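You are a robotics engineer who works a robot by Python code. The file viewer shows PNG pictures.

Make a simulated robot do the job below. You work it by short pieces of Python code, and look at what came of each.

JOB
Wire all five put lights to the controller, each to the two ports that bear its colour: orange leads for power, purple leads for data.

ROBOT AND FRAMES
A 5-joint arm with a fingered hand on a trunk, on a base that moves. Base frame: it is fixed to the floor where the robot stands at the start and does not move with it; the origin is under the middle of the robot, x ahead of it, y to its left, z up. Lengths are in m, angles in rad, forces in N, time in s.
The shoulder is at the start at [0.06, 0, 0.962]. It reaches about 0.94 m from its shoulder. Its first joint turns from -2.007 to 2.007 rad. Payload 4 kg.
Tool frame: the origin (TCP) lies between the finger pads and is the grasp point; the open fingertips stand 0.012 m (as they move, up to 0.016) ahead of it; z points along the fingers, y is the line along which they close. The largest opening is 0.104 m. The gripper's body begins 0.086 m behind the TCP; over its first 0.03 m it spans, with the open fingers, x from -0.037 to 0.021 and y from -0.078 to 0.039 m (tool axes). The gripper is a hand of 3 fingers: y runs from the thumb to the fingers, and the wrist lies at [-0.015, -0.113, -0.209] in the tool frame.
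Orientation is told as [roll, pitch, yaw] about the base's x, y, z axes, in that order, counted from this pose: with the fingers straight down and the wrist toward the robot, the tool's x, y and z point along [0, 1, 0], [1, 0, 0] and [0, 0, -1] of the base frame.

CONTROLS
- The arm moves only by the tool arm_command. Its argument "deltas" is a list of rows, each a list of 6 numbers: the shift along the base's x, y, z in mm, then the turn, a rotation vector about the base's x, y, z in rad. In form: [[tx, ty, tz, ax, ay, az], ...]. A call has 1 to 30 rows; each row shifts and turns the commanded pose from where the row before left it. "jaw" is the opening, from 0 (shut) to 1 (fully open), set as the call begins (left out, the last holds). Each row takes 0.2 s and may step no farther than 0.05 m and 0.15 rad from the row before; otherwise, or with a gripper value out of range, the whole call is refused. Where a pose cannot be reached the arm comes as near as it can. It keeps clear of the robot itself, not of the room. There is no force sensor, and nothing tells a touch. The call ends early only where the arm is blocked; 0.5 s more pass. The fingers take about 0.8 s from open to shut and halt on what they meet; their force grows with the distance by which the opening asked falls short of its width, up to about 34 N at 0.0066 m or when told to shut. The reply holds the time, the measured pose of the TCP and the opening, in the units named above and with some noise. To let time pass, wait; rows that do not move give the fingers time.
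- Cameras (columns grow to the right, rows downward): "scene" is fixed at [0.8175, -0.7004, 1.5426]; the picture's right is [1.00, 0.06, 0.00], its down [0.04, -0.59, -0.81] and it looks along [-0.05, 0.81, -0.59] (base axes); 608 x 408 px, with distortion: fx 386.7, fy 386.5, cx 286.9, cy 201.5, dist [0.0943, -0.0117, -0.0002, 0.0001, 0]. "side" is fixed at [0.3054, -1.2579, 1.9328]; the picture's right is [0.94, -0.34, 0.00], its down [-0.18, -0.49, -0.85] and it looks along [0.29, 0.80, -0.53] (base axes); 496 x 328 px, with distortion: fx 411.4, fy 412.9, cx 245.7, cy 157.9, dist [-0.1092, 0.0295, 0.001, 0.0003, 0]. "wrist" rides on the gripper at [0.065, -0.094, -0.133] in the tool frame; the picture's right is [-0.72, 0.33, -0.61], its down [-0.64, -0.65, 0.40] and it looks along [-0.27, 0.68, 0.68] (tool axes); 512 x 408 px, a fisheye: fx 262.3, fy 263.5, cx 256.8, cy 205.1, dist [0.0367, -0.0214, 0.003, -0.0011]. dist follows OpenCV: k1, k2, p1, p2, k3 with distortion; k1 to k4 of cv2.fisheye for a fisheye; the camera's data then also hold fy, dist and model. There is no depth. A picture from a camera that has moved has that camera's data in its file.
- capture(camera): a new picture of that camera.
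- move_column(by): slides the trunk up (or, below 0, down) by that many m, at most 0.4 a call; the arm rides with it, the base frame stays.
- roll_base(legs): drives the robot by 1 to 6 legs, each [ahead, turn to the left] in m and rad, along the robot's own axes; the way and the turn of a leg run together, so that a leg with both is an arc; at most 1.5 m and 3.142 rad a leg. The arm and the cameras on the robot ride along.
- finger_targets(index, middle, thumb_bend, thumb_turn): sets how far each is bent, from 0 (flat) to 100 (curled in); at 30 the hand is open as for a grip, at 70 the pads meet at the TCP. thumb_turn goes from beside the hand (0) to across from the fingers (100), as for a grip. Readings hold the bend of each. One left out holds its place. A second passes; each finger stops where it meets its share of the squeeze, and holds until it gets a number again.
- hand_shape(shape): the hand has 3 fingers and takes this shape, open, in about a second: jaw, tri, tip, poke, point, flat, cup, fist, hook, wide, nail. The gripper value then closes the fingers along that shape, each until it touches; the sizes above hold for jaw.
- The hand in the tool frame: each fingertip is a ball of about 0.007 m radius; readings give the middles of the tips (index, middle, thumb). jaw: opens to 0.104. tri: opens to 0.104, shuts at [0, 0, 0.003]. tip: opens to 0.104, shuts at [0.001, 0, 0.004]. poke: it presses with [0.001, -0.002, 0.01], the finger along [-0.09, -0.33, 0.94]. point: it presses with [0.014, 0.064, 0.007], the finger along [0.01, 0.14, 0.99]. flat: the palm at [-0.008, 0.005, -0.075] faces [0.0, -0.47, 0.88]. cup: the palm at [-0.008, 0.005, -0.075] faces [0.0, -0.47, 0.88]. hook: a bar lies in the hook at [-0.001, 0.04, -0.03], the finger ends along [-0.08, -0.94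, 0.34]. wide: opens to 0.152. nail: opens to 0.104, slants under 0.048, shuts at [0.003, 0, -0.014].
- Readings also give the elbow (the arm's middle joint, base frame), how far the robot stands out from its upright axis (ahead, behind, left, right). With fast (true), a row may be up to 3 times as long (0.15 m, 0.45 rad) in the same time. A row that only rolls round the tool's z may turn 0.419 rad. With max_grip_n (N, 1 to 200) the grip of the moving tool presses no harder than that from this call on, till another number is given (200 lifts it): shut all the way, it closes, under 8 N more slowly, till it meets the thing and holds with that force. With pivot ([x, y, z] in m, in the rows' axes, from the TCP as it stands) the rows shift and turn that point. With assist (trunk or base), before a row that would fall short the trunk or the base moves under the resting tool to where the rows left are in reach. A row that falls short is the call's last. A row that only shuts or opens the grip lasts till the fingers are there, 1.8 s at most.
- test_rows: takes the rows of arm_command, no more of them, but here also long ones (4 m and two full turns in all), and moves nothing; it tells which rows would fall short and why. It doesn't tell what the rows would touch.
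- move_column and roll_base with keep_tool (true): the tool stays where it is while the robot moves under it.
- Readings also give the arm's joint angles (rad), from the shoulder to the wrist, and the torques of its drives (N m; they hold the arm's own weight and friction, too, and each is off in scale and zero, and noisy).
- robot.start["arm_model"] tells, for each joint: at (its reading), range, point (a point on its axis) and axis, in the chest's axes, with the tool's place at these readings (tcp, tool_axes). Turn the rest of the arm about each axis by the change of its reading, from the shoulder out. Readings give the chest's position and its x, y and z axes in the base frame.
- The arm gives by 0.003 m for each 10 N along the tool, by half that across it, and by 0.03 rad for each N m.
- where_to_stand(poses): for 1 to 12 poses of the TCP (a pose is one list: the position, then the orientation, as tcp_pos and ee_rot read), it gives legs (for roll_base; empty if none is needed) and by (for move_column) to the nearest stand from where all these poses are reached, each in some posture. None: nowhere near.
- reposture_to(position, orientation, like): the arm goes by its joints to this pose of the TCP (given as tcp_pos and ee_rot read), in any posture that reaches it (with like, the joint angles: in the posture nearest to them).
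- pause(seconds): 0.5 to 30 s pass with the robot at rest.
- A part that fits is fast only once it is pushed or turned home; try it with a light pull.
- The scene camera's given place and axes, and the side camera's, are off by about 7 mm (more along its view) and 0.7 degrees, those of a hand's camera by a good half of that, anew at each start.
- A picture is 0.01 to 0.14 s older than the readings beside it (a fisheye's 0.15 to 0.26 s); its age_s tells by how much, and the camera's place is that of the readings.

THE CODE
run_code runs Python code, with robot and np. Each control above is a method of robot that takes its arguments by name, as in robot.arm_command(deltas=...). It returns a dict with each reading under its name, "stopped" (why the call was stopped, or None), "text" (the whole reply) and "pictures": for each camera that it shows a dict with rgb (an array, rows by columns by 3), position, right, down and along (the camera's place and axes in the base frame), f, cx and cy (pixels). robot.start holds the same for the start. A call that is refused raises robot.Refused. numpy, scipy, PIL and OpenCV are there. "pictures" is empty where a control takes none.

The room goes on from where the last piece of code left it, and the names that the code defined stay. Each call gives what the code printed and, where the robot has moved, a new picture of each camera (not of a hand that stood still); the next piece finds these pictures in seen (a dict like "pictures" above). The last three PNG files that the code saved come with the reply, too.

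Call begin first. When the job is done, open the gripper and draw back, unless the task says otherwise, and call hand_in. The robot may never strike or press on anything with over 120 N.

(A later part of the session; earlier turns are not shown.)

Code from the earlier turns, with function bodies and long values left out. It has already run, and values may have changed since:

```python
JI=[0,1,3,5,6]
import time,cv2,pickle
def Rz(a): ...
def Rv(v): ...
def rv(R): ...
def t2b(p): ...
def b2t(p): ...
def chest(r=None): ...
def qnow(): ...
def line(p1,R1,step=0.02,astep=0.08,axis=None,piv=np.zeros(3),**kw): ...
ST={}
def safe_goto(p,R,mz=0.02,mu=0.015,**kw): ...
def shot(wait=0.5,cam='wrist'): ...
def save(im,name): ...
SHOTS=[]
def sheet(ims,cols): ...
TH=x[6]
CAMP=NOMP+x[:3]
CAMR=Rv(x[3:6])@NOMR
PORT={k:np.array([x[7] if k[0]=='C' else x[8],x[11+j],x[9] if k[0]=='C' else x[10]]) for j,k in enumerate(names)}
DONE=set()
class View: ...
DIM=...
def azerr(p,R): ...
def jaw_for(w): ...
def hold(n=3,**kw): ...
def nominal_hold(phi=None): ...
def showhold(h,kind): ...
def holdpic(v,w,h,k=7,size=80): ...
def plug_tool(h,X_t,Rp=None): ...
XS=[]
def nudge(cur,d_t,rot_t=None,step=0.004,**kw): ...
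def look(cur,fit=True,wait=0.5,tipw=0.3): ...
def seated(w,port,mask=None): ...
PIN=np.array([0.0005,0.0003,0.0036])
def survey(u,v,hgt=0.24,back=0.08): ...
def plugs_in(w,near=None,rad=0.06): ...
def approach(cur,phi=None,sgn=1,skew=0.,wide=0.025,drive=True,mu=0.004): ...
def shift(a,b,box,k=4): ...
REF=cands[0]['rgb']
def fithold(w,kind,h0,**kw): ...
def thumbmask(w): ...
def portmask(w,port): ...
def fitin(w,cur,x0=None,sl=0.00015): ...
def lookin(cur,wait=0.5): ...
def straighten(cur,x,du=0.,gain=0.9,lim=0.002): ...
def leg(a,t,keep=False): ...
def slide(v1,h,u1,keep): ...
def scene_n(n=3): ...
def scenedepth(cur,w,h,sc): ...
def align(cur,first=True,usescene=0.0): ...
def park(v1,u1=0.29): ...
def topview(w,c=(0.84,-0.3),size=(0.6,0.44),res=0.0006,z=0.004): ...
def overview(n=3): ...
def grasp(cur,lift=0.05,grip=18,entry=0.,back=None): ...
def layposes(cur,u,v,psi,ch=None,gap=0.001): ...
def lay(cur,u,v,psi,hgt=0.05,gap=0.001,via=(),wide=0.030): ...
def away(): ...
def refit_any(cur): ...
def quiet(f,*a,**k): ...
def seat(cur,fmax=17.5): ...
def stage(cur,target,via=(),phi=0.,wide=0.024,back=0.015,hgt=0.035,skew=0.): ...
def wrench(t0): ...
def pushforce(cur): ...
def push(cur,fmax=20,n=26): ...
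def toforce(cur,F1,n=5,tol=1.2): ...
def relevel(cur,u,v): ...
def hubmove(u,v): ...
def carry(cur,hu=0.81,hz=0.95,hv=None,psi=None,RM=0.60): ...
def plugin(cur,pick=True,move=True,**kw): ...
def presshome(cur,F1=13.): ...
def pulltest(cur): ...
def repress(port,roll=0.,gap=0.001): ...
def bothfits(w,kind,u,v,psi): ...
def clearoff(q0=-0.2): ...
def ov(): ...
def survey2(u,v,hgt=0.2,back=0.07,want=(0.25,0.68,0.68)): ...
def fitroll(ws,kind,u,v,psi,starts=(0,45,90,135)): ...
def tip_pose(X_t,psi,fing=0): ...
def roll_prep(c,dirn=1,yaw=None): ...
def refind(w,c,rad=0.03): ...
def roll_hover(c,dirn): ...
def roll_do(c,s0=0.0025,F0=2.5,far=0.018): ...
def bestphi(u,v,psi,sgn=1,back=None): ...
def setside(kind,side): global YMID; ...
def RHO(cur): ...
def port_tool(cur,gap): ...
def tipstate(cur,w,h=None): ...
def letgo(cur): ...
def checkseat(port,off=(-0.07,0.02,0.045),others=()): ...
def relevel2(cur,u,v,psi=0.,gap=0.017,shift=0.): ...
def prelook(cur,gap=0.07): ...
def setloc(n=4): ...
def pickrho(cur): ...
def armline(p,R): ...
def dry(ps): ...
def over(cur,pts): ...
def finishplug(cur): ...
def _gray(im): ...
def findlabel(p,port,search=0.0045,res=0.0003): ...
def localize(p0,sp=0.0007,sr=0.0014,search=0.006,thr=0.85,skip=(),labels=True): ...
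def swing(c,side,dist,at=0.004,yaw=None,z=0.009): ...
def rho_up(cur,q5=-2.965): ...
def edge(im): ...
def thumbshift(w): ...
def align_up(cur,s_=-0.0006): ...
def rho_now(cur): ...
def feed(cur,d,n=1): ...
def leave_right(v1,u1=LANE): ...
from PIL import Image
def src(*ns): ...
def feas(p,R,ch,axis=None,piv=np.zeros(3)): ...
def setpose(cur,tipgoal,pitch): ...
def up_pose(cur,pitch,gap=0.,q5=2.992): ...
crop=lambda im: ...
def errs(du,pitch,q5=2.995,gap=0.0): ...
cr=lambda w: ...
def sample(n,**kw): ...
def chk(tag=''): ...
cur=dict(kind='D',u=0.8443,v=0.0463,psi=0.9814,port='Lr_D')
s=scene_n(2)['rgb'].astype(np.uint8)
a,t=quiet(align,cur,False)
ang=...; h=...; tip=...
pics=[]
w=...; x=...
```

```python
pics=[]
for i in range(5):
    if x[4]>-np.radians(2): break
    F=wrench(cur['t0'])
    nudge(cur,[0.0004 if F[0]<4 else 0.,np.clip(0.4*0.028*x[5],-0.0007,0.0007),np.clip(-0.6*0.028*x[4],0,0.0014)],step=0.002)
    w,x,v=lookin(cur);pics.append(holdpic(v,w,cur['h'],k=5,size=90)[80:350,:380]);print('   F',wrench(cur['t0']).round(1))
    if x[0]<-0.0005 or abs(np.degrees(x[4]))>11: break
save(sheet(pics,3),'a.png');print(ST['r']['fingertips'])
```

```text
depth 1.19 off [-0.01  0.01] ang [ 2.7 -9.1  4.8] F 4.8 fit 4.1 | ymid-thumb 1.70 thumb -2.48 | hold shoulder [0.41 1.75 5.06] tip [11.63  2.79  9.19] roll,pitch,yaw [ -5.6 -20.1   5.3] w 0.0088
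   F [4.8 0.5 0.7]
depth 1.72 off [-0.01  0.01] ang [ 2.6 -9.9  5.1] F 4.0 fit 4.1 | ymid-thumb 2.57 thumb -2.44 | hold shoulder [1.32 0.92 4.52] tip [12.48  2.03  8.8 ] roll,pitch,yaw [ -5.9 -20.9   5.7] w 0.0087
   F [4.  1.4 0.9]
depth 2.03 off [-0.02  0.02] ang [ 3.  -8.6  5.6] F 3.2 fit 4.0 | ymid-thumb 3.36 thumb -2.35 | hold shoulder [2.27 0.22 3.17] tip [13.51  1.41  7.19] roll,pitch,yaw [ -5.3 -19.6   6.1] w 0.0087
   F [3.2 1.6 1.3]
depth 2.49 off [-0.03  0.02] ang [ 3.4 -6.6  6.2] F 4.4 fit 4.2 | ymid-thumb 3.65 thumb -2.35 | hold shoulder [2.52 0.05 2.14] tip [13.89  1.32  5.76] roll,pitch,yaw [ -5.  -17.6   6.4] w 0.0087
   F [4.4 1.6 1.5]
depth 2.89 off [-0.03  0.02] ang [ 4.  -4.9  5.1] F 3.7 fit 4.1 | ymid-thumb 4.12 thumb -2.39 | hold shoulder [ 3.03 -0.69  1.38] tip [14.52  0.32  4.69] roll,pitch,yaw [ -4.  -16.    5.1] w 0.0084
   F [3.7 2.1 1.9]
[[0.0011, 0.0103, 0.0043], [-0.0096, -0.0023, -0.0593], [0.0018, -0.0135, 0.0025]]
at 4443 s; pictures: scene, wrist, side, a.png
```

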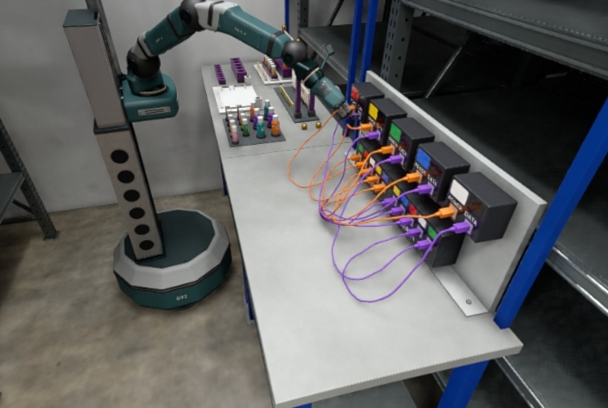

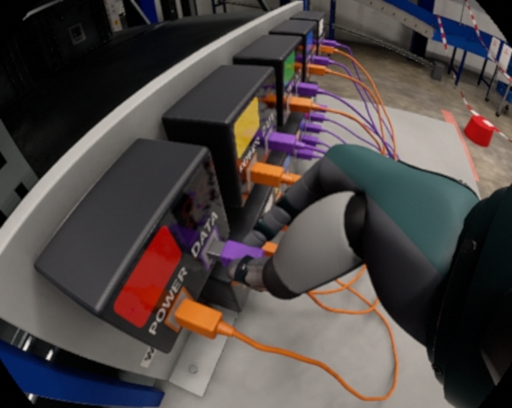

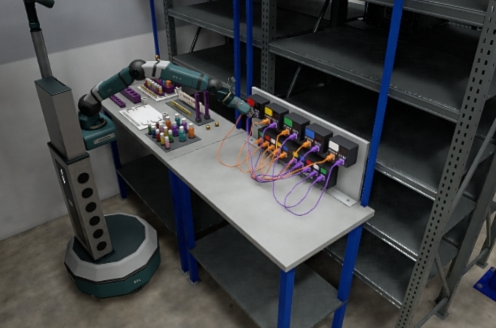

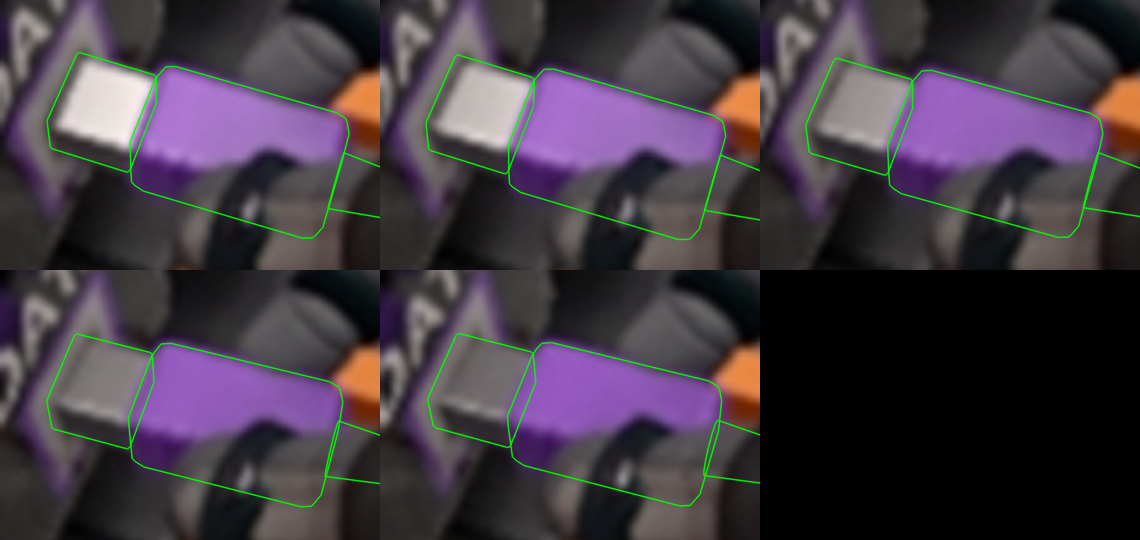

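```python
raw=lambda w:cv2.resize((255*(w['rgb'][222:282,180:262]/255.)**0.7).astype(np.uint8),None,fx=6,fy=6,interpolation=cv2.INTER_CUBIC)
pics=[raw(w)]
for i in range(3):
    F=wrench(cur['t0'])
    if F[0]>8: break
    nudge(cur,[0.001,-0.0003 if F[1]>1.8 else 0.,0.0004 if x[4]<-0.04 else 0.],step=0.002)
    w,x,v=lookin(cur);pics.append(raw(w));print('   F',wrench(cur['t0']).round(1),ST['r']['fingertips'][0],ST['r']['fingertips'][2])
    if abs(np.degrees(x[4]))>11: break
save(sheet(pics,2),'a.png')
```

```text
depth 2.92 off [-0.03  0.02] ang [ 4.  -2.7  5.6] F 4.7 fit 4.1 | ymid-thumb 4.01 thumb -2.42 | hold shoulder [ 2.87 -0.46  0.79] tip [14.48  0.62  3.63] roll,pitch,yaw [ -4.  -13.7   5.3] w 0.0084
   F [4.7 1.8 2.4] [0.0011, 0.0103, 0.0043] [0.0018, -0.0135, 0.0025]
depth 2.92 off [-0.03  0.02] ang [ 4.  -1.4  5.4] F 7.2 fit 4.2 | ymid-thumb 3.48 thumb -2.17 | hold shoulder [ 2.27 -0.31  0.77] tip [13.94  0.71  3.39] roll,pitch,yaw [ -3.9 -12.6   5. ] w 0.0084
   F [7.2 2.3 2.2] [0.0011, 0.0103, 0.0043] [-0.0006, -0.0124, 0.0035]
depth 3.24 off [-0.03  0.02] ang [3.9 0.6 5.5] F 7.0 fit 4.3 | ymid-thumb 3.09 thumb -2.24 | hold shoulder [1.94 0.09 0.66] tip [13.7   1.08  2.86] roll,pitch,yaw [ -4.  -10.6   4.8] w 0.0084
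   F [7.  1.7 1.9] [0.0011, 0.0103, 0.0043] [-0.0006, -0.0124, 0.0035]
at 4446 s; pictures: scene, wrist, side, a.png
```

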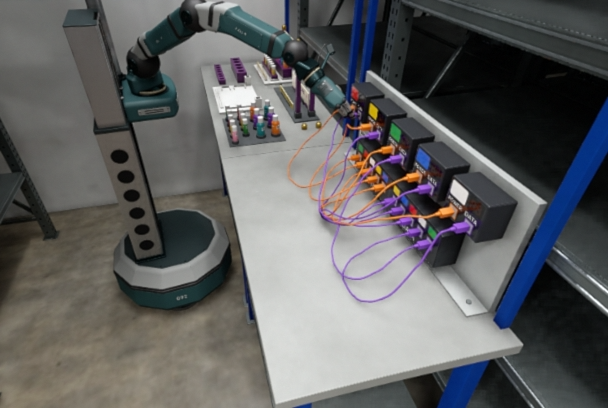

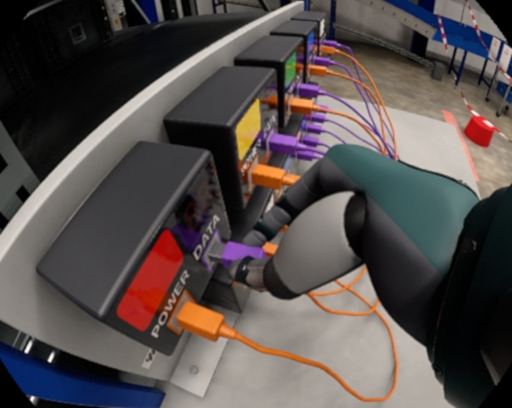

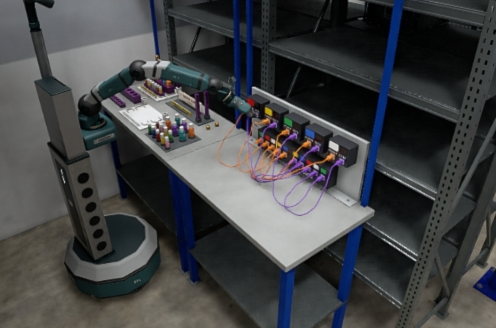

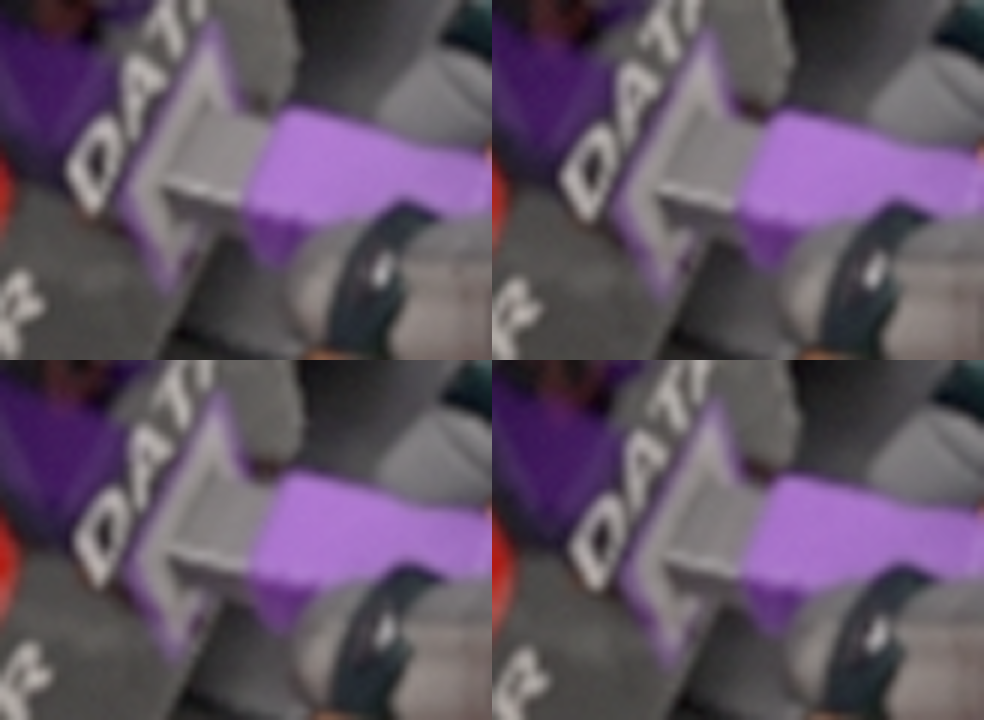

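```python
def square(cur,frac,pre=0.0012,lagf=np.array([0.0003,-0.0002,0.001])):
    h0,h1=cur['h'];x=cur['x'];T=DIM['D']['T'];c=np.array([0.0005,-0.0005,0.0036])
    P=t2b(PORT[cur['port']]+[x[0]-T,0,0]+h1.T@(c-h0))
    best=None
    for d in np.radians(np.arange(-20,20.01,0.25)):
        R=Rz(TH)@(Rv([0,d,0])@h1).T;e=abs(azerr(P-R@c,R))
        if best is None or e<best[0]: best=(e,d,R)
    e,d,R=best;p=P-R@c-t2b(lagf)+t2b([pre,0,0]);pc,Rc=ST['cmd']
    R1=Rv(rv(R@Rc.T)*frac)@Rc;P1=(pc+Rc@c)*(1-frac)+(p+R@c)*frac
    print('pivot %.1f'%np.degrees(d),'turn',np.degrees(b2t(rv(R1@Rc.T))).round(1),'pinch shift mm',(b2t(P1-pc-Rc@c)*1000).round(1))
    return P1-R1@c,R1,c
pics=[]
for fr in (0.35,0.5,0.8):
    p1,R1,c_=square(cur,fr)
    line(p1,R1,step=0.002,piv=c_,astep=0.02)
    w,x,v=lookin(cur);pics.append(raw(w));print('   F',wrench(cur['t0']).round(1),ST['r']['fingertips'][0],ST['r']['fingertips'][2])
    if abs(np.degrees(x[4]))>9 or x[0]<0.0012: break
save(sheet(pics,3),'a.png')
```

```text
pivot -20.0 turn [-1.6 -7.1 -2.5] pinch shift mm [-1.1  0.7 -0.4]
depth 4.43 off [-0.03  0.02] ang [2.9 1.3 3. ] F 5.1 fit 4.1 | ymid-thumb 2.97 thumb -2.22 | hold shoulder [ 1.77  0.19 -1.27] tip [13.72  1.08 -0.64] roll,pitch,yaw [-2.4 -3.   4.3] w 0.0084
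   F [ 5.1 -0.3  1.2] [0.0011, 0.0103, 0.0043] [0.0009, -0.0131, 0.0032]
pivot -12.5 turn [-1.8 -6.7 -1.9] pinch shift mm [-0.5  0.6 -0.6]
depth 5.21 off [-0.02  0.02] ang [2.8 0.4 0.7] F 5.8 fit 2.8 | ymid-thumb 2.64 thumb -1.55 | hold shoulder [ 1.25 -0.19 -2.84] tip [13.21  0.59 -3.48] roll,pitch,yaw [-0.7  3.   3.7] w 0.008
   F [ 5.8 -1.6  0.1] [0.0009, 0.0111, 0.0032] [0.0012, -0.0124, 0.0028]
pivot -6.0 turn [-2.5 -5.1 -0.9] pinch shift mm [ 0.2  0.7 -0.7]
depth 5.85 off [-0.02  0.02] ang [ 2.7 -1.4 -0.2] F 5.7 fit 2.6 | ymid-thumb 2.92 thumb -1.56 | hold shoulder [ 1.02 -0.36 -3.74] tip [12.92  0.36 -5.07] roll,pitch,yaw [1.7 6.4 3.4] w 0.0081
   F [ 5.7 -1.8 -0.6] [0.0019, 0.0108, 0.0046] [0.0025, -0.0119, 0.003]
at 4453 s; pictures: scene, wrist, side, a.png
```

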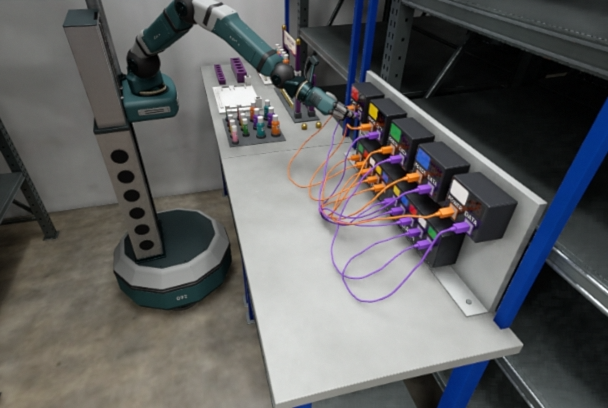

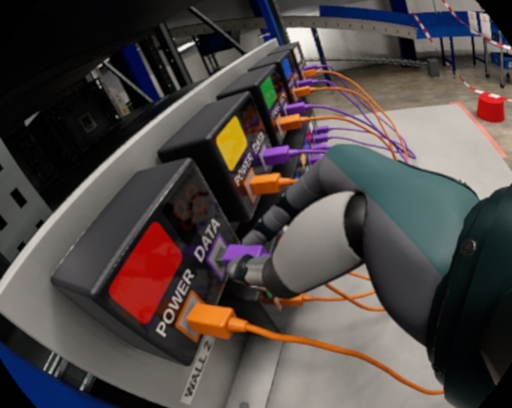

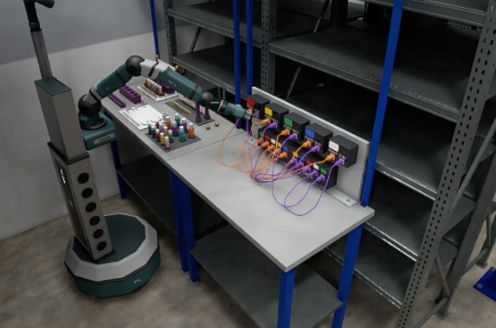

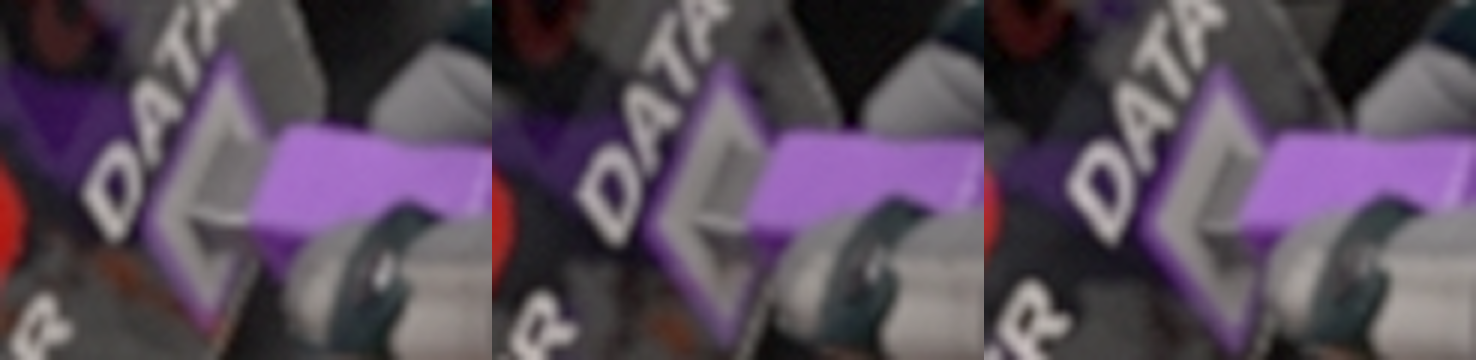

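```python
pics,t=quiet(push,cur,18,14)
print('\n'.join(l[:62]+' '+l[l.index('hold'):] if 'hold' in l else l for l in t.strip().split('\n')))
save(sheet(pics[-8:],4),'a.png')
```

```text
depth 6.30 off [-0.01  0.01] ang [ 1.  -0.   3.5] F 6.1 fit 2. hold shoulder [ 2.04  0.19 -2.59] tip [13.83  1.69 -4.22] roll,pitch,yaw [0.5 7.8 7.3] w 0.0086
depth 7.10 off [-0.01  0.01] ang [ 1.6 -0.7  1.9] F 5.9 fit 2. hold shoulder [ 1.49 -0.62 -4.43] tip [13.34  0.52 -5.93] roll,pitch,yaw [0.8 7.2 5.5] w 0.008
depth 7.34 off [-0.02  0.02] ang [ 1.6 -0.1  2. ] F 8.1 fit 2. hold shoulder [ 1.2  -0.49 -4.37] tip [13.03  0.68 -5.98] roll,pitch,yaw [0.9 7.7 5.6] w 0.008
depth 7.64 off [-0.01  0.01] ang [1.7 0.  2.2] F 10.9 fit 2.7  hold shoulder [ 0.76 -0.62 -4.6 ] tip [12.58  0.58 -6.25] roll,pitch,yaw [1.  7.9 5.8] w 0.0081
depth 7.80 off [-0.01  0.02] ang [2.1 0.5 2.3] F 12.6 fit 3.0  hold shoulder [ 0.48 -0.61 -4.7 ] tip [12.29  0.61 -6.45] roll,pitch,yaw [1.5 8.4 5.9] w 0.0081
depth 8.26 off [-0.01  0.01] ang [2.3 0.3 2.4] F 15.5 fit 2.7  hold shoulder [ 0.17 -0.72 -4.77] tip [11.98  0.5  -6.5 ] roll,pitch,yaw [1.4 8.2 5.9] w 0.0081
depth 8.50 off [-0.    0.01] ang [2.4 0.4 2.3] F 15.6 fit 2.7  hold shoulder [-0.17 -0.86 -4.81] tip [11.64  0.34 -6.55] roll,pitch,yaw [1.4 8.3 5.8] w 0.0081
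depth 8.88 off [-0.01  0.01] ang [3.4 0.5 1.8] F 16.8 fit 2.7  hold shoulder [-0.92 -0.85 -5.29] tip [10.9   0.22 -7.04] roll,pitch,yaw [2.4 8.4 5.2] w 0.008
depth 9.19 off [-0.01  0.01] ang [3.8 0.6 1.7] F 19.4 fit 2.7  hold shoulder [-1.36 -0.85 -5.33] tip [10.46  0.22 -7.1 ] roll,pitch,yaw [2.8 8.5 5.1] w 0.008
push ends: ok False force [19.4 -0.9 -1.2] [[0.0013, 0.0115, 0.005], [-0.0096, -0.0023, -0.0593], [0.0001, -0.0123, 0.0029]]
at 4462 s; pictures: scene, wrist, side, a.png
```

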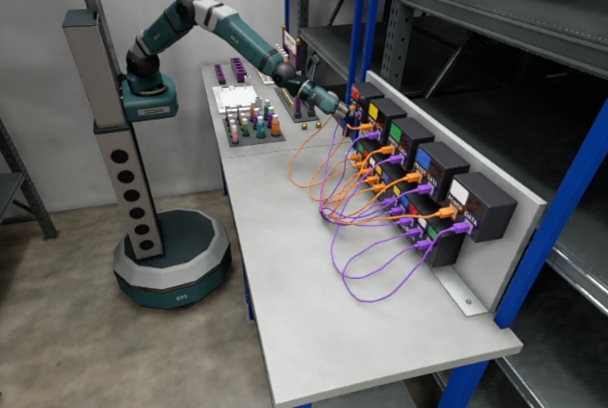

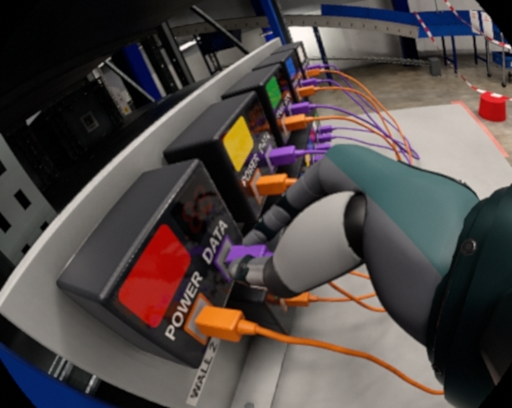

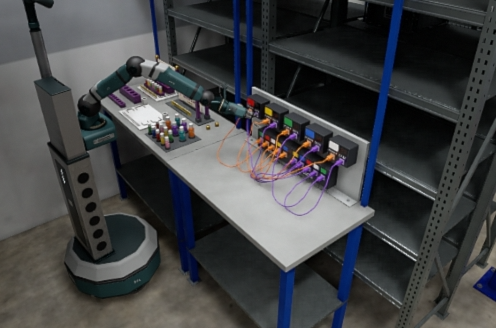

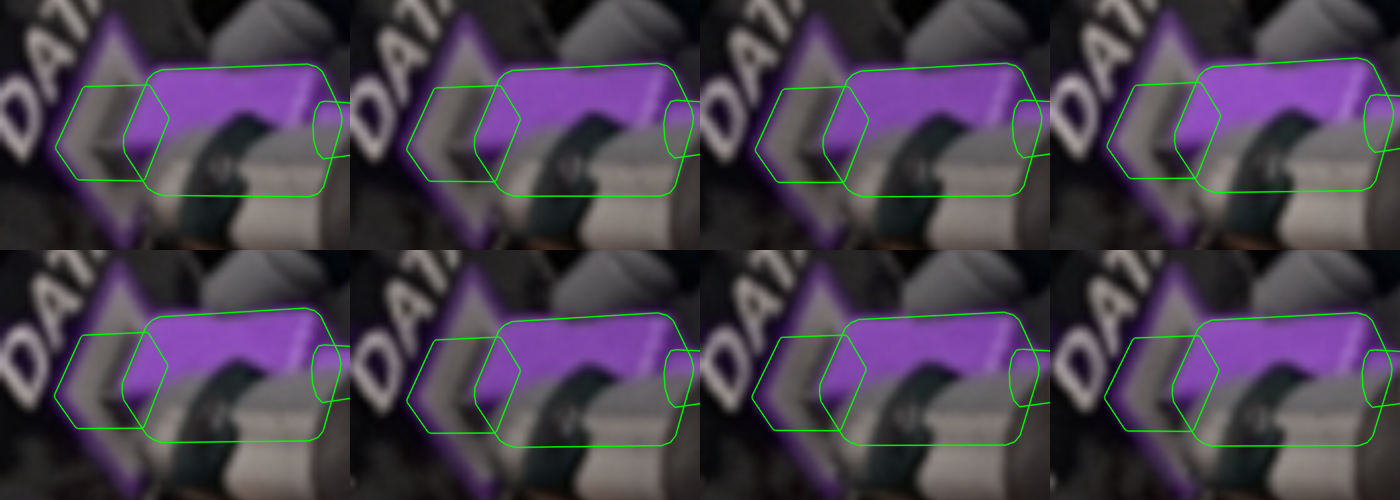

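```python
pics=[]
nudge(cur,[-0.0012,0,-0.0008],step=0.002)
for i in range(6):
    w,x,v=lookin(cur);F=wrench(cur['t0']);pics.append(holdpic(v,w,cur['h'],k=5,size=90)[100:350,:350]);print('   F',F.round(1),ST['r']['fingertips'][0],ST['r']['fingertips'][2])
    if x[0]>0.0106 or F[0]>20: break
    dz=-0.0009 if F[2]>-0.27*F[0] else 0.
    nudge(cur,[0.0008 if (F[0]<17 and (dz==0 or F[0]<13)) else 0.,0.0003 if F[1]<-1 else 0.,dz],step=0.002)
save(sheet(pics,3),'a.png')
```

```text
depth 9.24 off [-0.01  0.01] ang [3.6 0.4 1.4] F 17.0 fit 2.9 | ymid-thumb 3.49 thumb -1.14 | hold shoulder [-1.11 -1.   -5.1 ] tip [10.72 -0.02 -6.85] roll,pitch,yaw [2.6 8.4 4.7] w 0.0076
   F [17.   0.1 -1.9] [0.0013, 0.0115, 0.005] [0.0011, -0.0127, 0.0028]
depth 11.83 off [-0.01  0.01] ang [ 3.5 -0.8  0.4] F 13.6 fit 2.8 | ymid-thumb 3.21 thumb -1.38 | hold shoulder [-0.78 -0.8  -4.28] tip [11.11 -0.04 -5.78] roll,pitch,yaw [2.4 7.2 3.7] w 0.0076
   F [13.6 -1.9 -2.5] [0.0013, 0.0115, 0.005] [0.0011, -0.0127, 0.0028]
at 4464 s; pictures: scene, wrist, side, a.png
```

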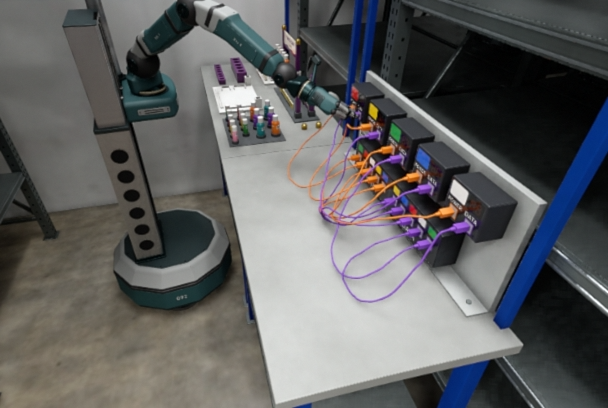

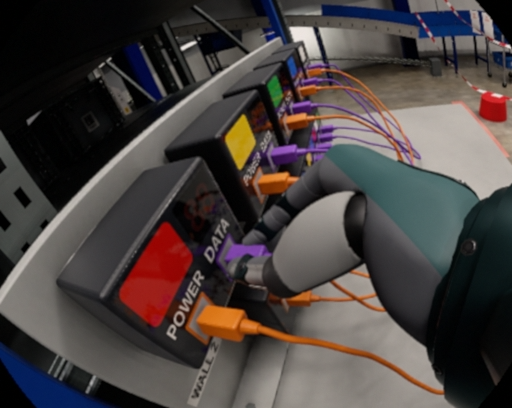

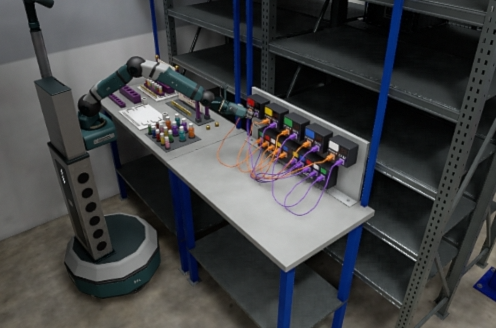

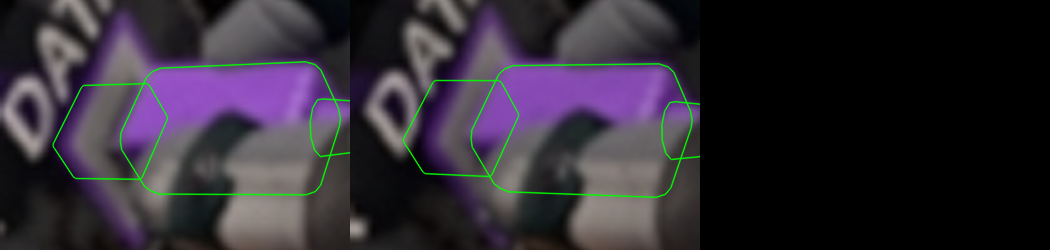

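```python
nudge(cur,[0.001,0.0003,0],step=0.002);w,x,v=lookin(cur)
F=toforce(cur,0.5,n=6,tol=1.0)
for i in range(6):
    if F<-2.2: break
    nudge(cur,[-0.001,0,0]);F=pushforce(cur)
w,x,v=lookin(cur);w,x,v=lookin(cur);ims=[holdpic(v,w,cur['h'],k=5,size=90)[100:350,:350]]
print('pull',F,ST['r']['fingertips'])
if x[0]>0.0100:
    d=presshome(cur,12.);print('home',d)
    w,x,v=lookin(cur);ims.append(holdpic(v,w,cur['h'],k=5,size=90)[100:350,:350])
save(np.hstack(ims),'a.png');print(ST['r']['fingertips'])
```

```text
depth 12.05 off [-0.01  0.01] ang [ 3.7 -1.5  0.4] F 13.6 fit 2.9 | ymid-thumb 3.19 thumb -1.38 | hold shoulder [-0.8  -0.78 -3.99] tip [11.1  -0.03 -5.37] roll,pitch,yaw [2.7 6.6 3.6] w 0.008
depth 11.82 off [ 0.01 -0.01] ang [ 2.4 -3.5 -1.5] F -3.6 fit 2.5 | ymid-thumb 2.96 thumb -1.53 | hold shoulder [ 1.06 -0.94 -3.11] tip [13.01 -0.54 -4.09] roll,pitch,yaw [1.4 4.7 1.9] w 0.0084
depth 9.68 off [-0.03  0.02] ang [9.1 7.3 0.7] F 0.3 fit 4.9 | ymid-thumb 1.67 thumb 0.37 | hold shoulder [ 0.93 -0.75 -2.51] tip [12.46  0.16 -5.72] roll,pitch,yaw [ 8.3 15.5  4.6] w 0.0079
pull -4.799919162426582 [[0.0061, -0.0037, -0.0023], [-0.0096, -0.0023, -0.0593], [-0.0011, -0.0056, 0.0008]]
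[[0.0061, -0.0037, -0.0023], [-0.0096, -0.0023, -0.0593], [-0.0011, -0.0056, 0.0008]]
at 4468 s; pictures: scene, wrist, side, a.png
```

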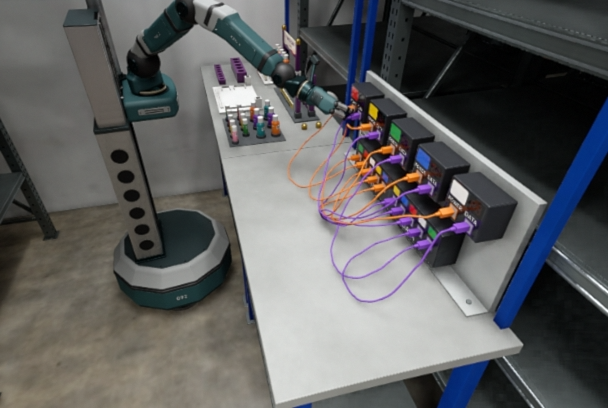

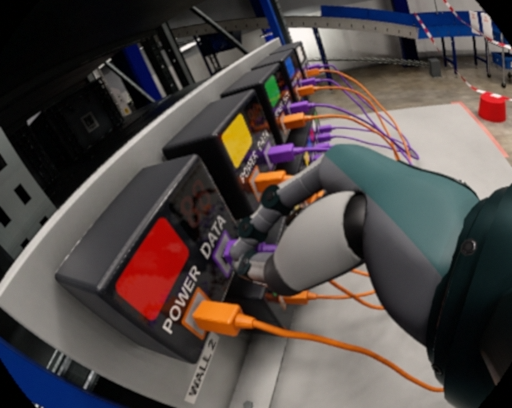

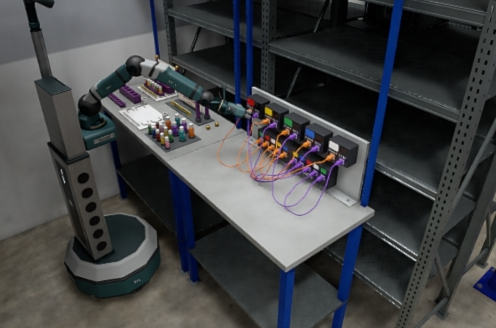

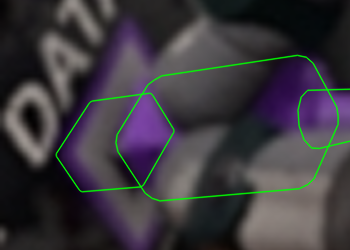

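```python
pc,Rc=ST['cmd'];line(pc+t2b([-0.001,0,0.008]),Rc,step=0.003)
b=letgo(cur);save(b,'a.png')
pickle.dump(dict(DONE=DONE,PORT=PORT,TH=TH,CAMP=CAMP,CAMR=CAMR,XS=XS,REF=REF),open('state.pkl','wb'))
w=localize(shot());SHOTS.pop()
for p_ in ['Lr_D','Lr_P','Ly_P','Ly_D']:
    try: _=seated(w,p_)
    except Exception as e: print(p_,e)
Image.fromarray(w['rgb'].astype(np.uint8)).resize((1024,816),Image.BICUBIC).save('w.png');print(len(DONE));src('repress','checkseat')
```

```text
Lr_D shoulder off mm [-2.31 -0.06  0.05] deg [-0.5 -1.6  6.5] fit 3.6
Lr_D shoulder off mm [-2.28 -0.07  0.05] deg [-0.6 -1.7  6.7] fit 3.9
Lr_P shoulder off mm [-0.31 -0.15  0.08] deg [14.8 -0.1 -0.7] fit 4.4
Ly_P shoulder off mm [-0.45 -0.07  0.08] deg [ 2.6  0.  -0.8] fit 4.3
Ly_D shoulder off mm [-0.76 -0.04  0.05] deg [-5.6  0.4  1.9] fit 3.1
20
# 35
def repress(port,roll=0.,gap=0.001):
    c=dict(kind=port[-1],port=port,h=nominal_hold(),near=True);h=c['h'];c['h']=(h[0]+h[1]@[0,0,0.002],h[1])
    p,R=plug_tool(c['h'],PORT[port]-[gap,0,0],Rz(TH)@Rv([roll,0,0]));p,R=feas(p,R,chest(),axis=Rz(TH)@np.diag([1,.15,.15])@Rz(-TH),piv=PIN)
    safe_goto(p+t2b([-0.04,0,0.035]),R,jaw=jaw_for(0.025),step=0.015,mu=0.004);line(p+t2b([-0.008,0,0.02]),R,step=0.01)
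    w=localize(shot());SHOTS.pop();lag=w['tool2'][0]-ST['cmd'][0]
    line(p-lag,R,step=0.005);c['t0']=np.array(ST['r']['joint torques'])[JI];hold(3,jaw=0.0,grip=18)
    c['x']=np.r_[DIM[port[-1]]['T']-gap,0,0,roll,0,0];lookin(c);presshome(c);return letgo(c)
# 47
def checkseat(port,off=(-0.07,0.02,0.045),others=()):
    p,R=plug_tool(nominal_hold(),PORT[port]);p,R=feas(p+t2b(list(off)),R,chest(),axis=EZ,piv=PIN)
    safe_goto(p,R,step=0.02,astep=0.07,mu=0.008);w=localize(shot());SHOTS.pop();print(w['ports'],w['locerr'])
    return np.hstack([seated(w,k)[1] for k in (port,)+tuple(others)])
at 4475 s; pictures: scene, wrist, side, a.png, w.png
```

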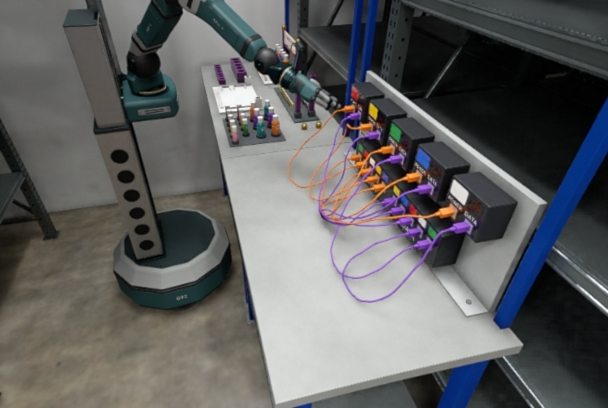

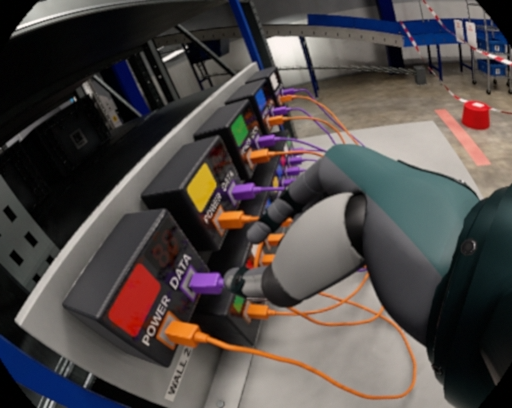

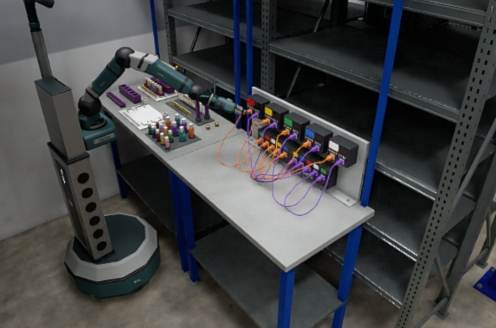

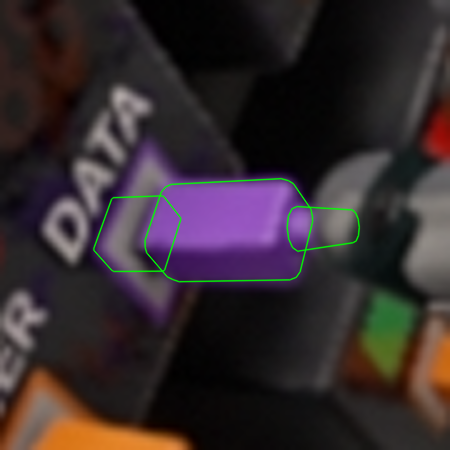

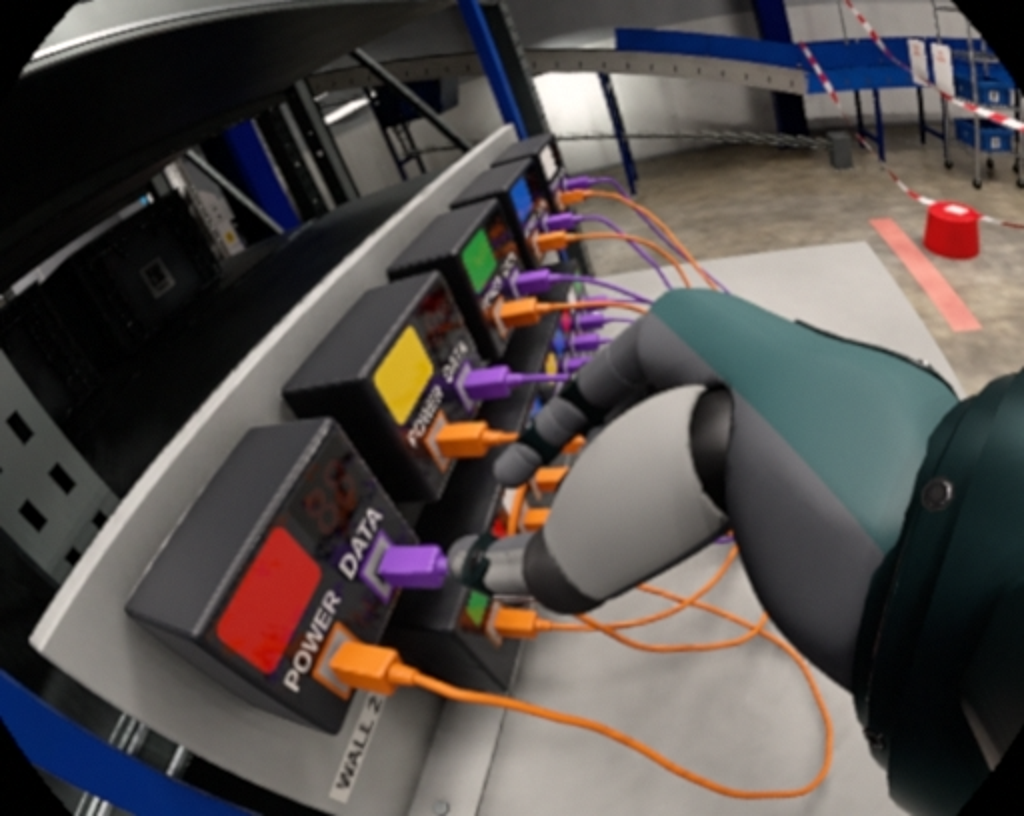

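```python
port='Lr_D';gap=0.0023
c=dict(kind='D',port=port,h=nominal_hold(),near=True);h=c['h'];c['h']=(h[0]+h[1]@[0.0005,0,0.0025],h[1])
p,R=plug_tool(c['h'],PORT[port]-[gap,0.0005,0],Rz(TH));print('azerr',np.degrees(azerr(p,R)))
p,R=feas(p,R,chest(),axis=Rz(TH)@np.diag([1,.15,.15])@Rz(-TH),piv=PIN)
safe_goto(p+t2b([-0.04,0,0.035]),R,jaw=jaw_for(0.027),step=0.015,mu=0.004);line(p+t2b([-0.008,0,0.02]),R,step=0.01)
w=localize(shot());SHOTS.pop();lag=w['tool2'][0]-ST['cmd'][0]
line(p-lag,R,step=0.005)
w=localize(shot());SHOTS.pop();e=w['tool2'][0]-p;print('off',b2t(e)*1000);pc,Rc=ST['cmd'];line(pc-0.7*e,Rc,step=0.002)
ims=[cr(w)]
c['t0']=np.array(ST['r']['joint torques'])[JI];hold(3,jaw=0.0,grip=14)
c['x']=np.r_[0.012-gap,0,0,0,0,0.03];w,x,v=lookin(c);w,x,v=lookin(c);ims.append(cr(w));print(wrench(c['t0']),ST['r']['fingertips'])
save(np.hstack(ims),'a.png');save(holdpic(v,w,c['h'],k=5,size=90)[:,:450],'b.png')
```

```text
azerr -0.6531060461646081
off [-0.1072 -0.308   0.8165]
depth 10.38 off [-0.03  0.04] ang [0.5 0.6 5.2] F 0.8 fit 3.0 | ymid-thumb 3.11 thumb -1.97 | hold shoulder [0.98 0.35 2.62] tip [12.92  1.5   2.52] roll,pitch,yaw [1.1 0.5 5.5] w 0.0109
depth 10.45 off [-0.03  0.03] ang [ 0.6 -0.3  6. ] F 1.1 fit 2.9 | ymid-thumb 3.41 thumb -1.97 | hold shoulder [1.08 0.29 2.62] tip [13.01  1.6   2.7 ] roll,pitch,yaw [ 1.1 -0.4  6.2] w 0.0108
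[ 1.0725  1.0676 -0.5056] [[0.002, 0.0123, 0.0035], [-0.0076, -0.0026, -0.058], [0.0015, -0.0129, 0.0014]]
at 4483 s; pictures: scene, wrist, side, a.png, b.png
```

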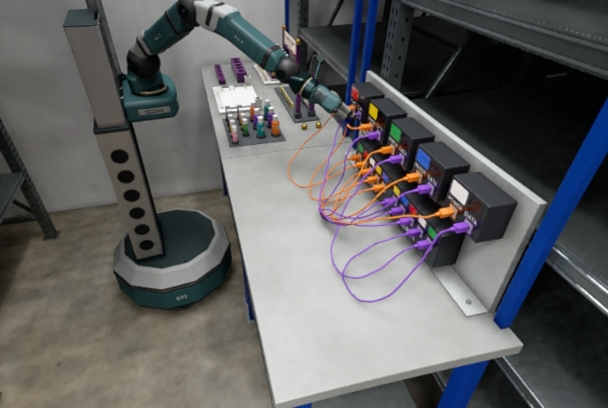

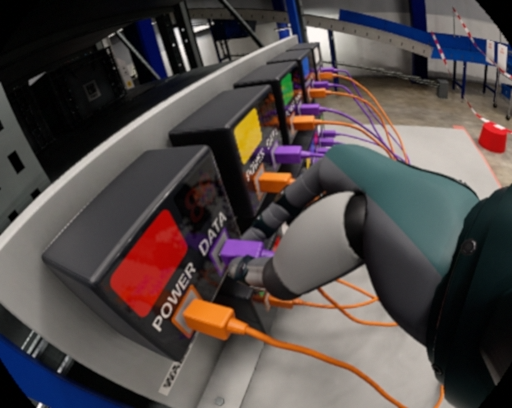

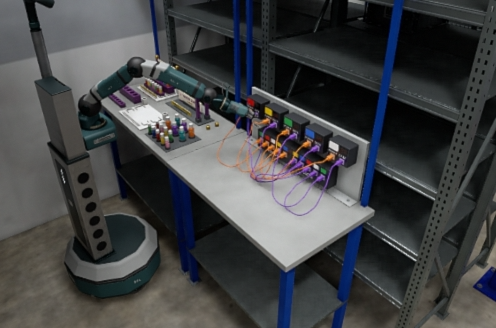

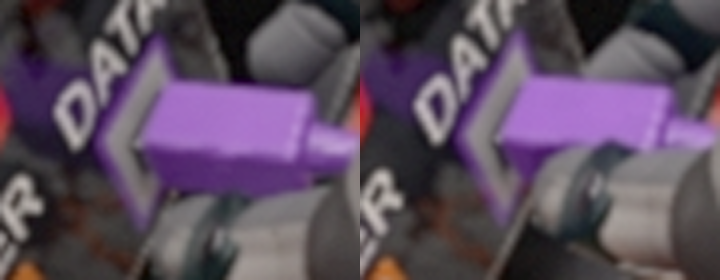

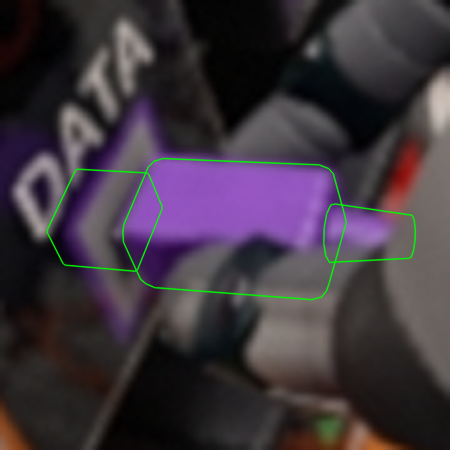

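```python
pics=[];last=None
for i in range(12):
    F=wrench(c['t0'])
    nudge(c,[0.0012,np.clip(0.35*0.019*x[5],-0.0006,0.0006) if abs(F[1])<3 else 0.,np.clip(-0.3*0.019*x[4],-0.0005,0.0005)],step=0.002)
    w,x,v=lookin(c);F=wrench(c['t0']);print('    F',F.round(1),ST['r']['fingertips'][0],ST['r']['fingertips'][2]);pics.append(holdpic(v,w,c['h'],k=5,size=90)[100:350,:350])
    if F[0]>13 or ST['r']['fingertips'][2][0]<-0.0035: break
save(sheet(pics[-8:],4),'a.png')
```

```text
depth 10.61 off [-0.02  0.03] ang [ 0.6 -1.1  5.7] F 3.4 fit 3.0 | ymid-thumb 3.43 thumb -1.87 | hold shoulder [0.89 0.09 2.76] tip [12.82  1.34  3.  ] roll,pitch,yaw [ 1.  -1.2  6. ] w 0.0108
    F [ 3.4  2.3 -0.5] [0.002, 0.0123, 0.0035] [0.0015, -0.0129, 0.0014]
depth 10.66 off [-0.03  0.03] ang [ 0.9 -1.3  6.1] F 5.4 fit 2.9 | ymid-thumb 3.52 thumb -1.89 | hold shoulder [0.71 0.09 2.55] tip [12.63  1.41  2.84] roll,pitch,yaw [ 1.3 -1.4  6.3] w 0.0108
    F [5.4 1.9 0.6] [0.002, 0.0123, 0.0035] [0.0015, -0.0129, 0.0014]
depth 10.85 off [-0.02  0.03] ang [ 1.2 -1.4  6.6] F 7.4 fit 2.9 | ymid-thumb 3.76 thumb -1.87 | hold shoulder [ 0.58 -0.04  2.36] tip [12.49  1.37  2.67] roll,pitch,yaw [ 1.5 -1.5  6.8] w 0.0108
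    F [7.4 2.5 0.8] [0.002, 0.0123, 0.0035] [0.0015, -0.0129, 0.0014]
depth 10.97 off [-0.02  0.02] ang [ 1.  -1.1  5.4] F 8.3 fit 2.4 | ymid-thumb 4.12 thumb -1.78 | hold shoulder [ 0.81 -0.84  1.77] tip [12.76  0.32  2.02] roll,pitch,yaw [ 1.1 -1.2  5.5] w 0.0105
    F [8.3 3.4 1.1] [0.002, 0.0123, 0.0035] [0.0015, -0.0129, 0.0014]
depth 11.62 off [-0.01  0.02] ang [ 1.3 -1.1  4.2] F 11.3 fit 2.4 | ymid-thumb 4.01 thumb -1.93 | hold shoulder [ 0.5  -0.99  2.27] tip [12.46 -0.11  2.56] roll,pitch,yaw [ 1.4 -1.4  4.2] w 0.0109
    F [11.3  2.8  0.4] [0.002, 0.0123, 0.0035] [0.0022, -0.0117, 0.0014]
depth 12.43 off [-0.01  0.02] ang [ 1.5 -1.3  3.7] F 11.5 fit 2.5 | ymid-thumb 4.11 thumb -1.93 | hold shoulder [ 0.51 -1.27  2.15] tip [12.48 -0.52  2.46] roll,pitch,yaw [ 1.7 -1.5  3.6] w 0.0109
    F [11.5  3.2  0.5] [0.002, 0.0123, 0.0035] [0.0022, -0.0117, 0.0014]
depth 12.51 off [-0.    0.01] ang [ 1.6 -1.   2.8] F 13.4 fit 2.7 | ymid-thumb 3.95 thumb -1.99 | hold shoulder [-0.12 -1.33  2.25] tip [11.87 -0.76  2.49] roll,pitch,yaw [ 1.7 -1.2  2.7] w 0.0109
    F [13.4  2.7  0.7] [0.002, 0.0123, 0.0035] [0.0006, -0.0119, 0.0025]
at 4490 s; pictures: scene, wrist, side, a.png
```

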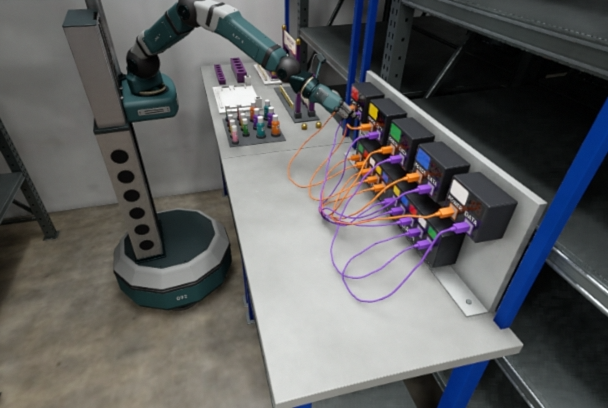

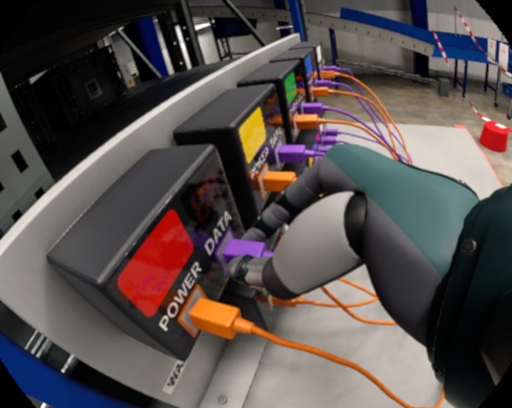

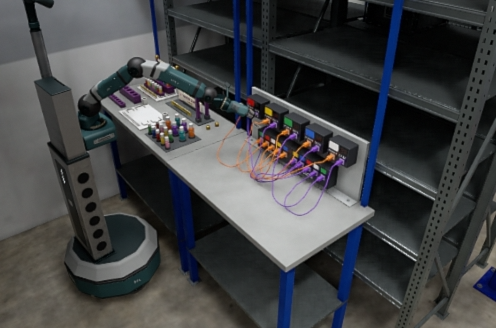

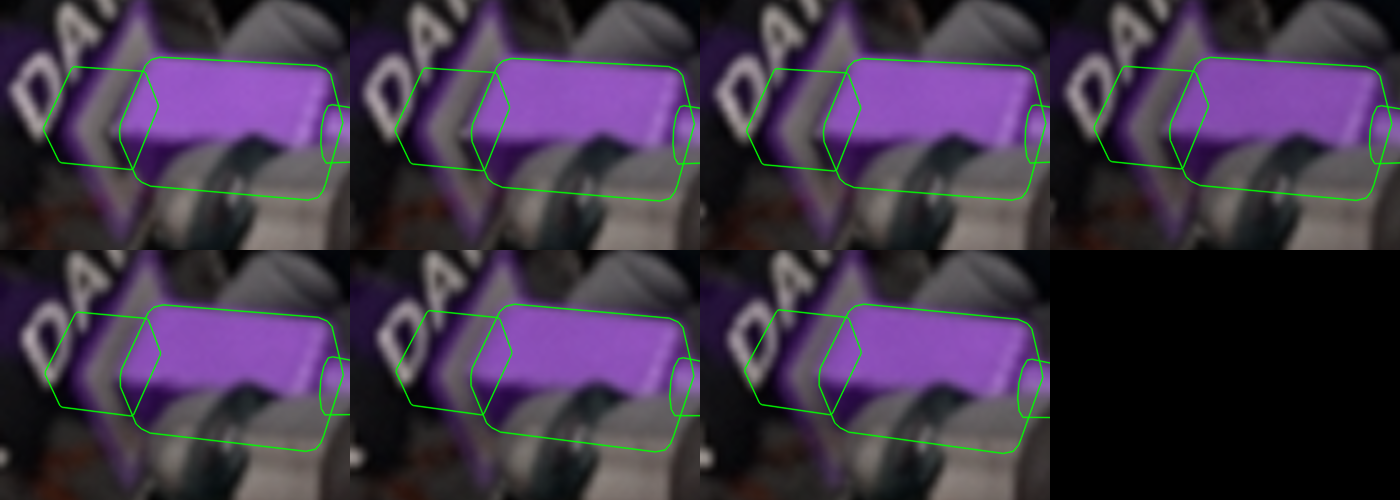

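```python
nudge(c,[0.0008,0,0],step=0.002);w,x,v=lookin(c)
for i in range(16):
    F=wrench(c['t0'])
    if F[0]<-1.9: break
    rel=np.sign(F[1:])*np.maximum(np.abs(F[1:])-1.2,0)
    nudge(c,[-0.002 if F[0]>6 else -0.0008,*(-np.clip(rel*0.0003,-0.0006,0.0006))],step=0.002)
w,x,v=lookin(c);print('pull',wrench(c['t0']).round(1))
for i in range(12):
    F=wrench(c['t0'])
    if F[0]>11: break
    nudge(c,[0.0015 if F[0]<8 else 0.0008,0,0],step=0.002)
w,x,v=lookin(c);print('press',wrench(c['t0']).round(1))
for i in range(10):
    F=wrench(c['t0'])
    if F[0]<3: break
    nudge(c,[-0.0015 if F[0]>6 else -0.0008,0,0],step=0.002)
w,x,v=lookin(c);print('rest',wrench(c['t0']).round(1))
b=letgo(c);save(b,'a.png')
w=localize(shot());SHOTS.pop()
for p_ in ['Lr_D','Lr_P','Ly_P','Ly_D']: _=seated(w,p_)
Image.fromarray(w['rgb'].astype(np.uint8)).resize((1024,816),Image.BICUBIC).save('w.png')
```

```text
depth 12.61 off [-0.01  0.01] ang [ 1.7 -0.6  2.6] F 14.7 fit 2.5 | ymid-thumb 3.78 thumb -1.82 | hold shoulder [-0.75 -1.41  1.79] tip [11.24 -0.88  1.95] roll,pitch,yaw [ 1.9 -0.8  2.5] w 0.0109
depth 12.39 off [-0.01  0.01] ang [ 2.4 -1.9  0.6] F -3.1 fit 2.4 | ymid-thumb 3.34 thumb -1.50 | hold shoulder [ 1.16 -1.77  2.14] tip [13.15 -1.65  2.58] roll,pitch,yaw [ 2.9 -2.1  0.6] w 0.0092
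pull [-3.1  1.9 -1.2]
depth 12.49 off [-0.02  0.02] ang [ 2.2 -1.   2.2] F 12.7 fit 2.2 | ymid-thumb 3.57 thumb -2.45 | hold shoulder [-1.61 -0.68  1.17] tip [10.38 -0.24  1.43] roll,pitch,yaw [ 2.2 -1.3  2.1] w 0.0105
press [12.7  0.8 -0.1]
depth 12.48 off [-0.02  0.02] ang [ 1.8 -1.2  2.2] F 1.7 fit 2.6 | ymid-thumb 3.74 thumb -2.56 | hold shoulder [-0.26 -0.69  1.49] tip [11.72 -0.23  1.79] roll,pitch,yaw [ 2.1 -1.5  2.2] w 0.0105
rest [ 1.7  1.4 -0.4]
Lr_D shoulder off mm [-0.3  -0.06  0.05] deg [ 1.9 -0.1  0.6] fit 3.4
Lr_D shoulder off mm [-0.26 -0.06  0.05] deg [ 1.7 -0.   0.6] fit 3.5
Lr_P shoulder off mm [-0.45 -0.16  0.09] deg [14.7  0.1 -0.6] fit 4.4
Ly_P shoulder off mm [-0.52 -0.06  0.08] deg [ 3.  -0.3 -0.5] fit 4.4
Ly_D shoulder off mm [-0.73 -0.04  0.06] deg [-5.4  0.4  1.3] fit 3.0
at 4507 s; pictures: scene, wrist, side, a.png, w.png
```

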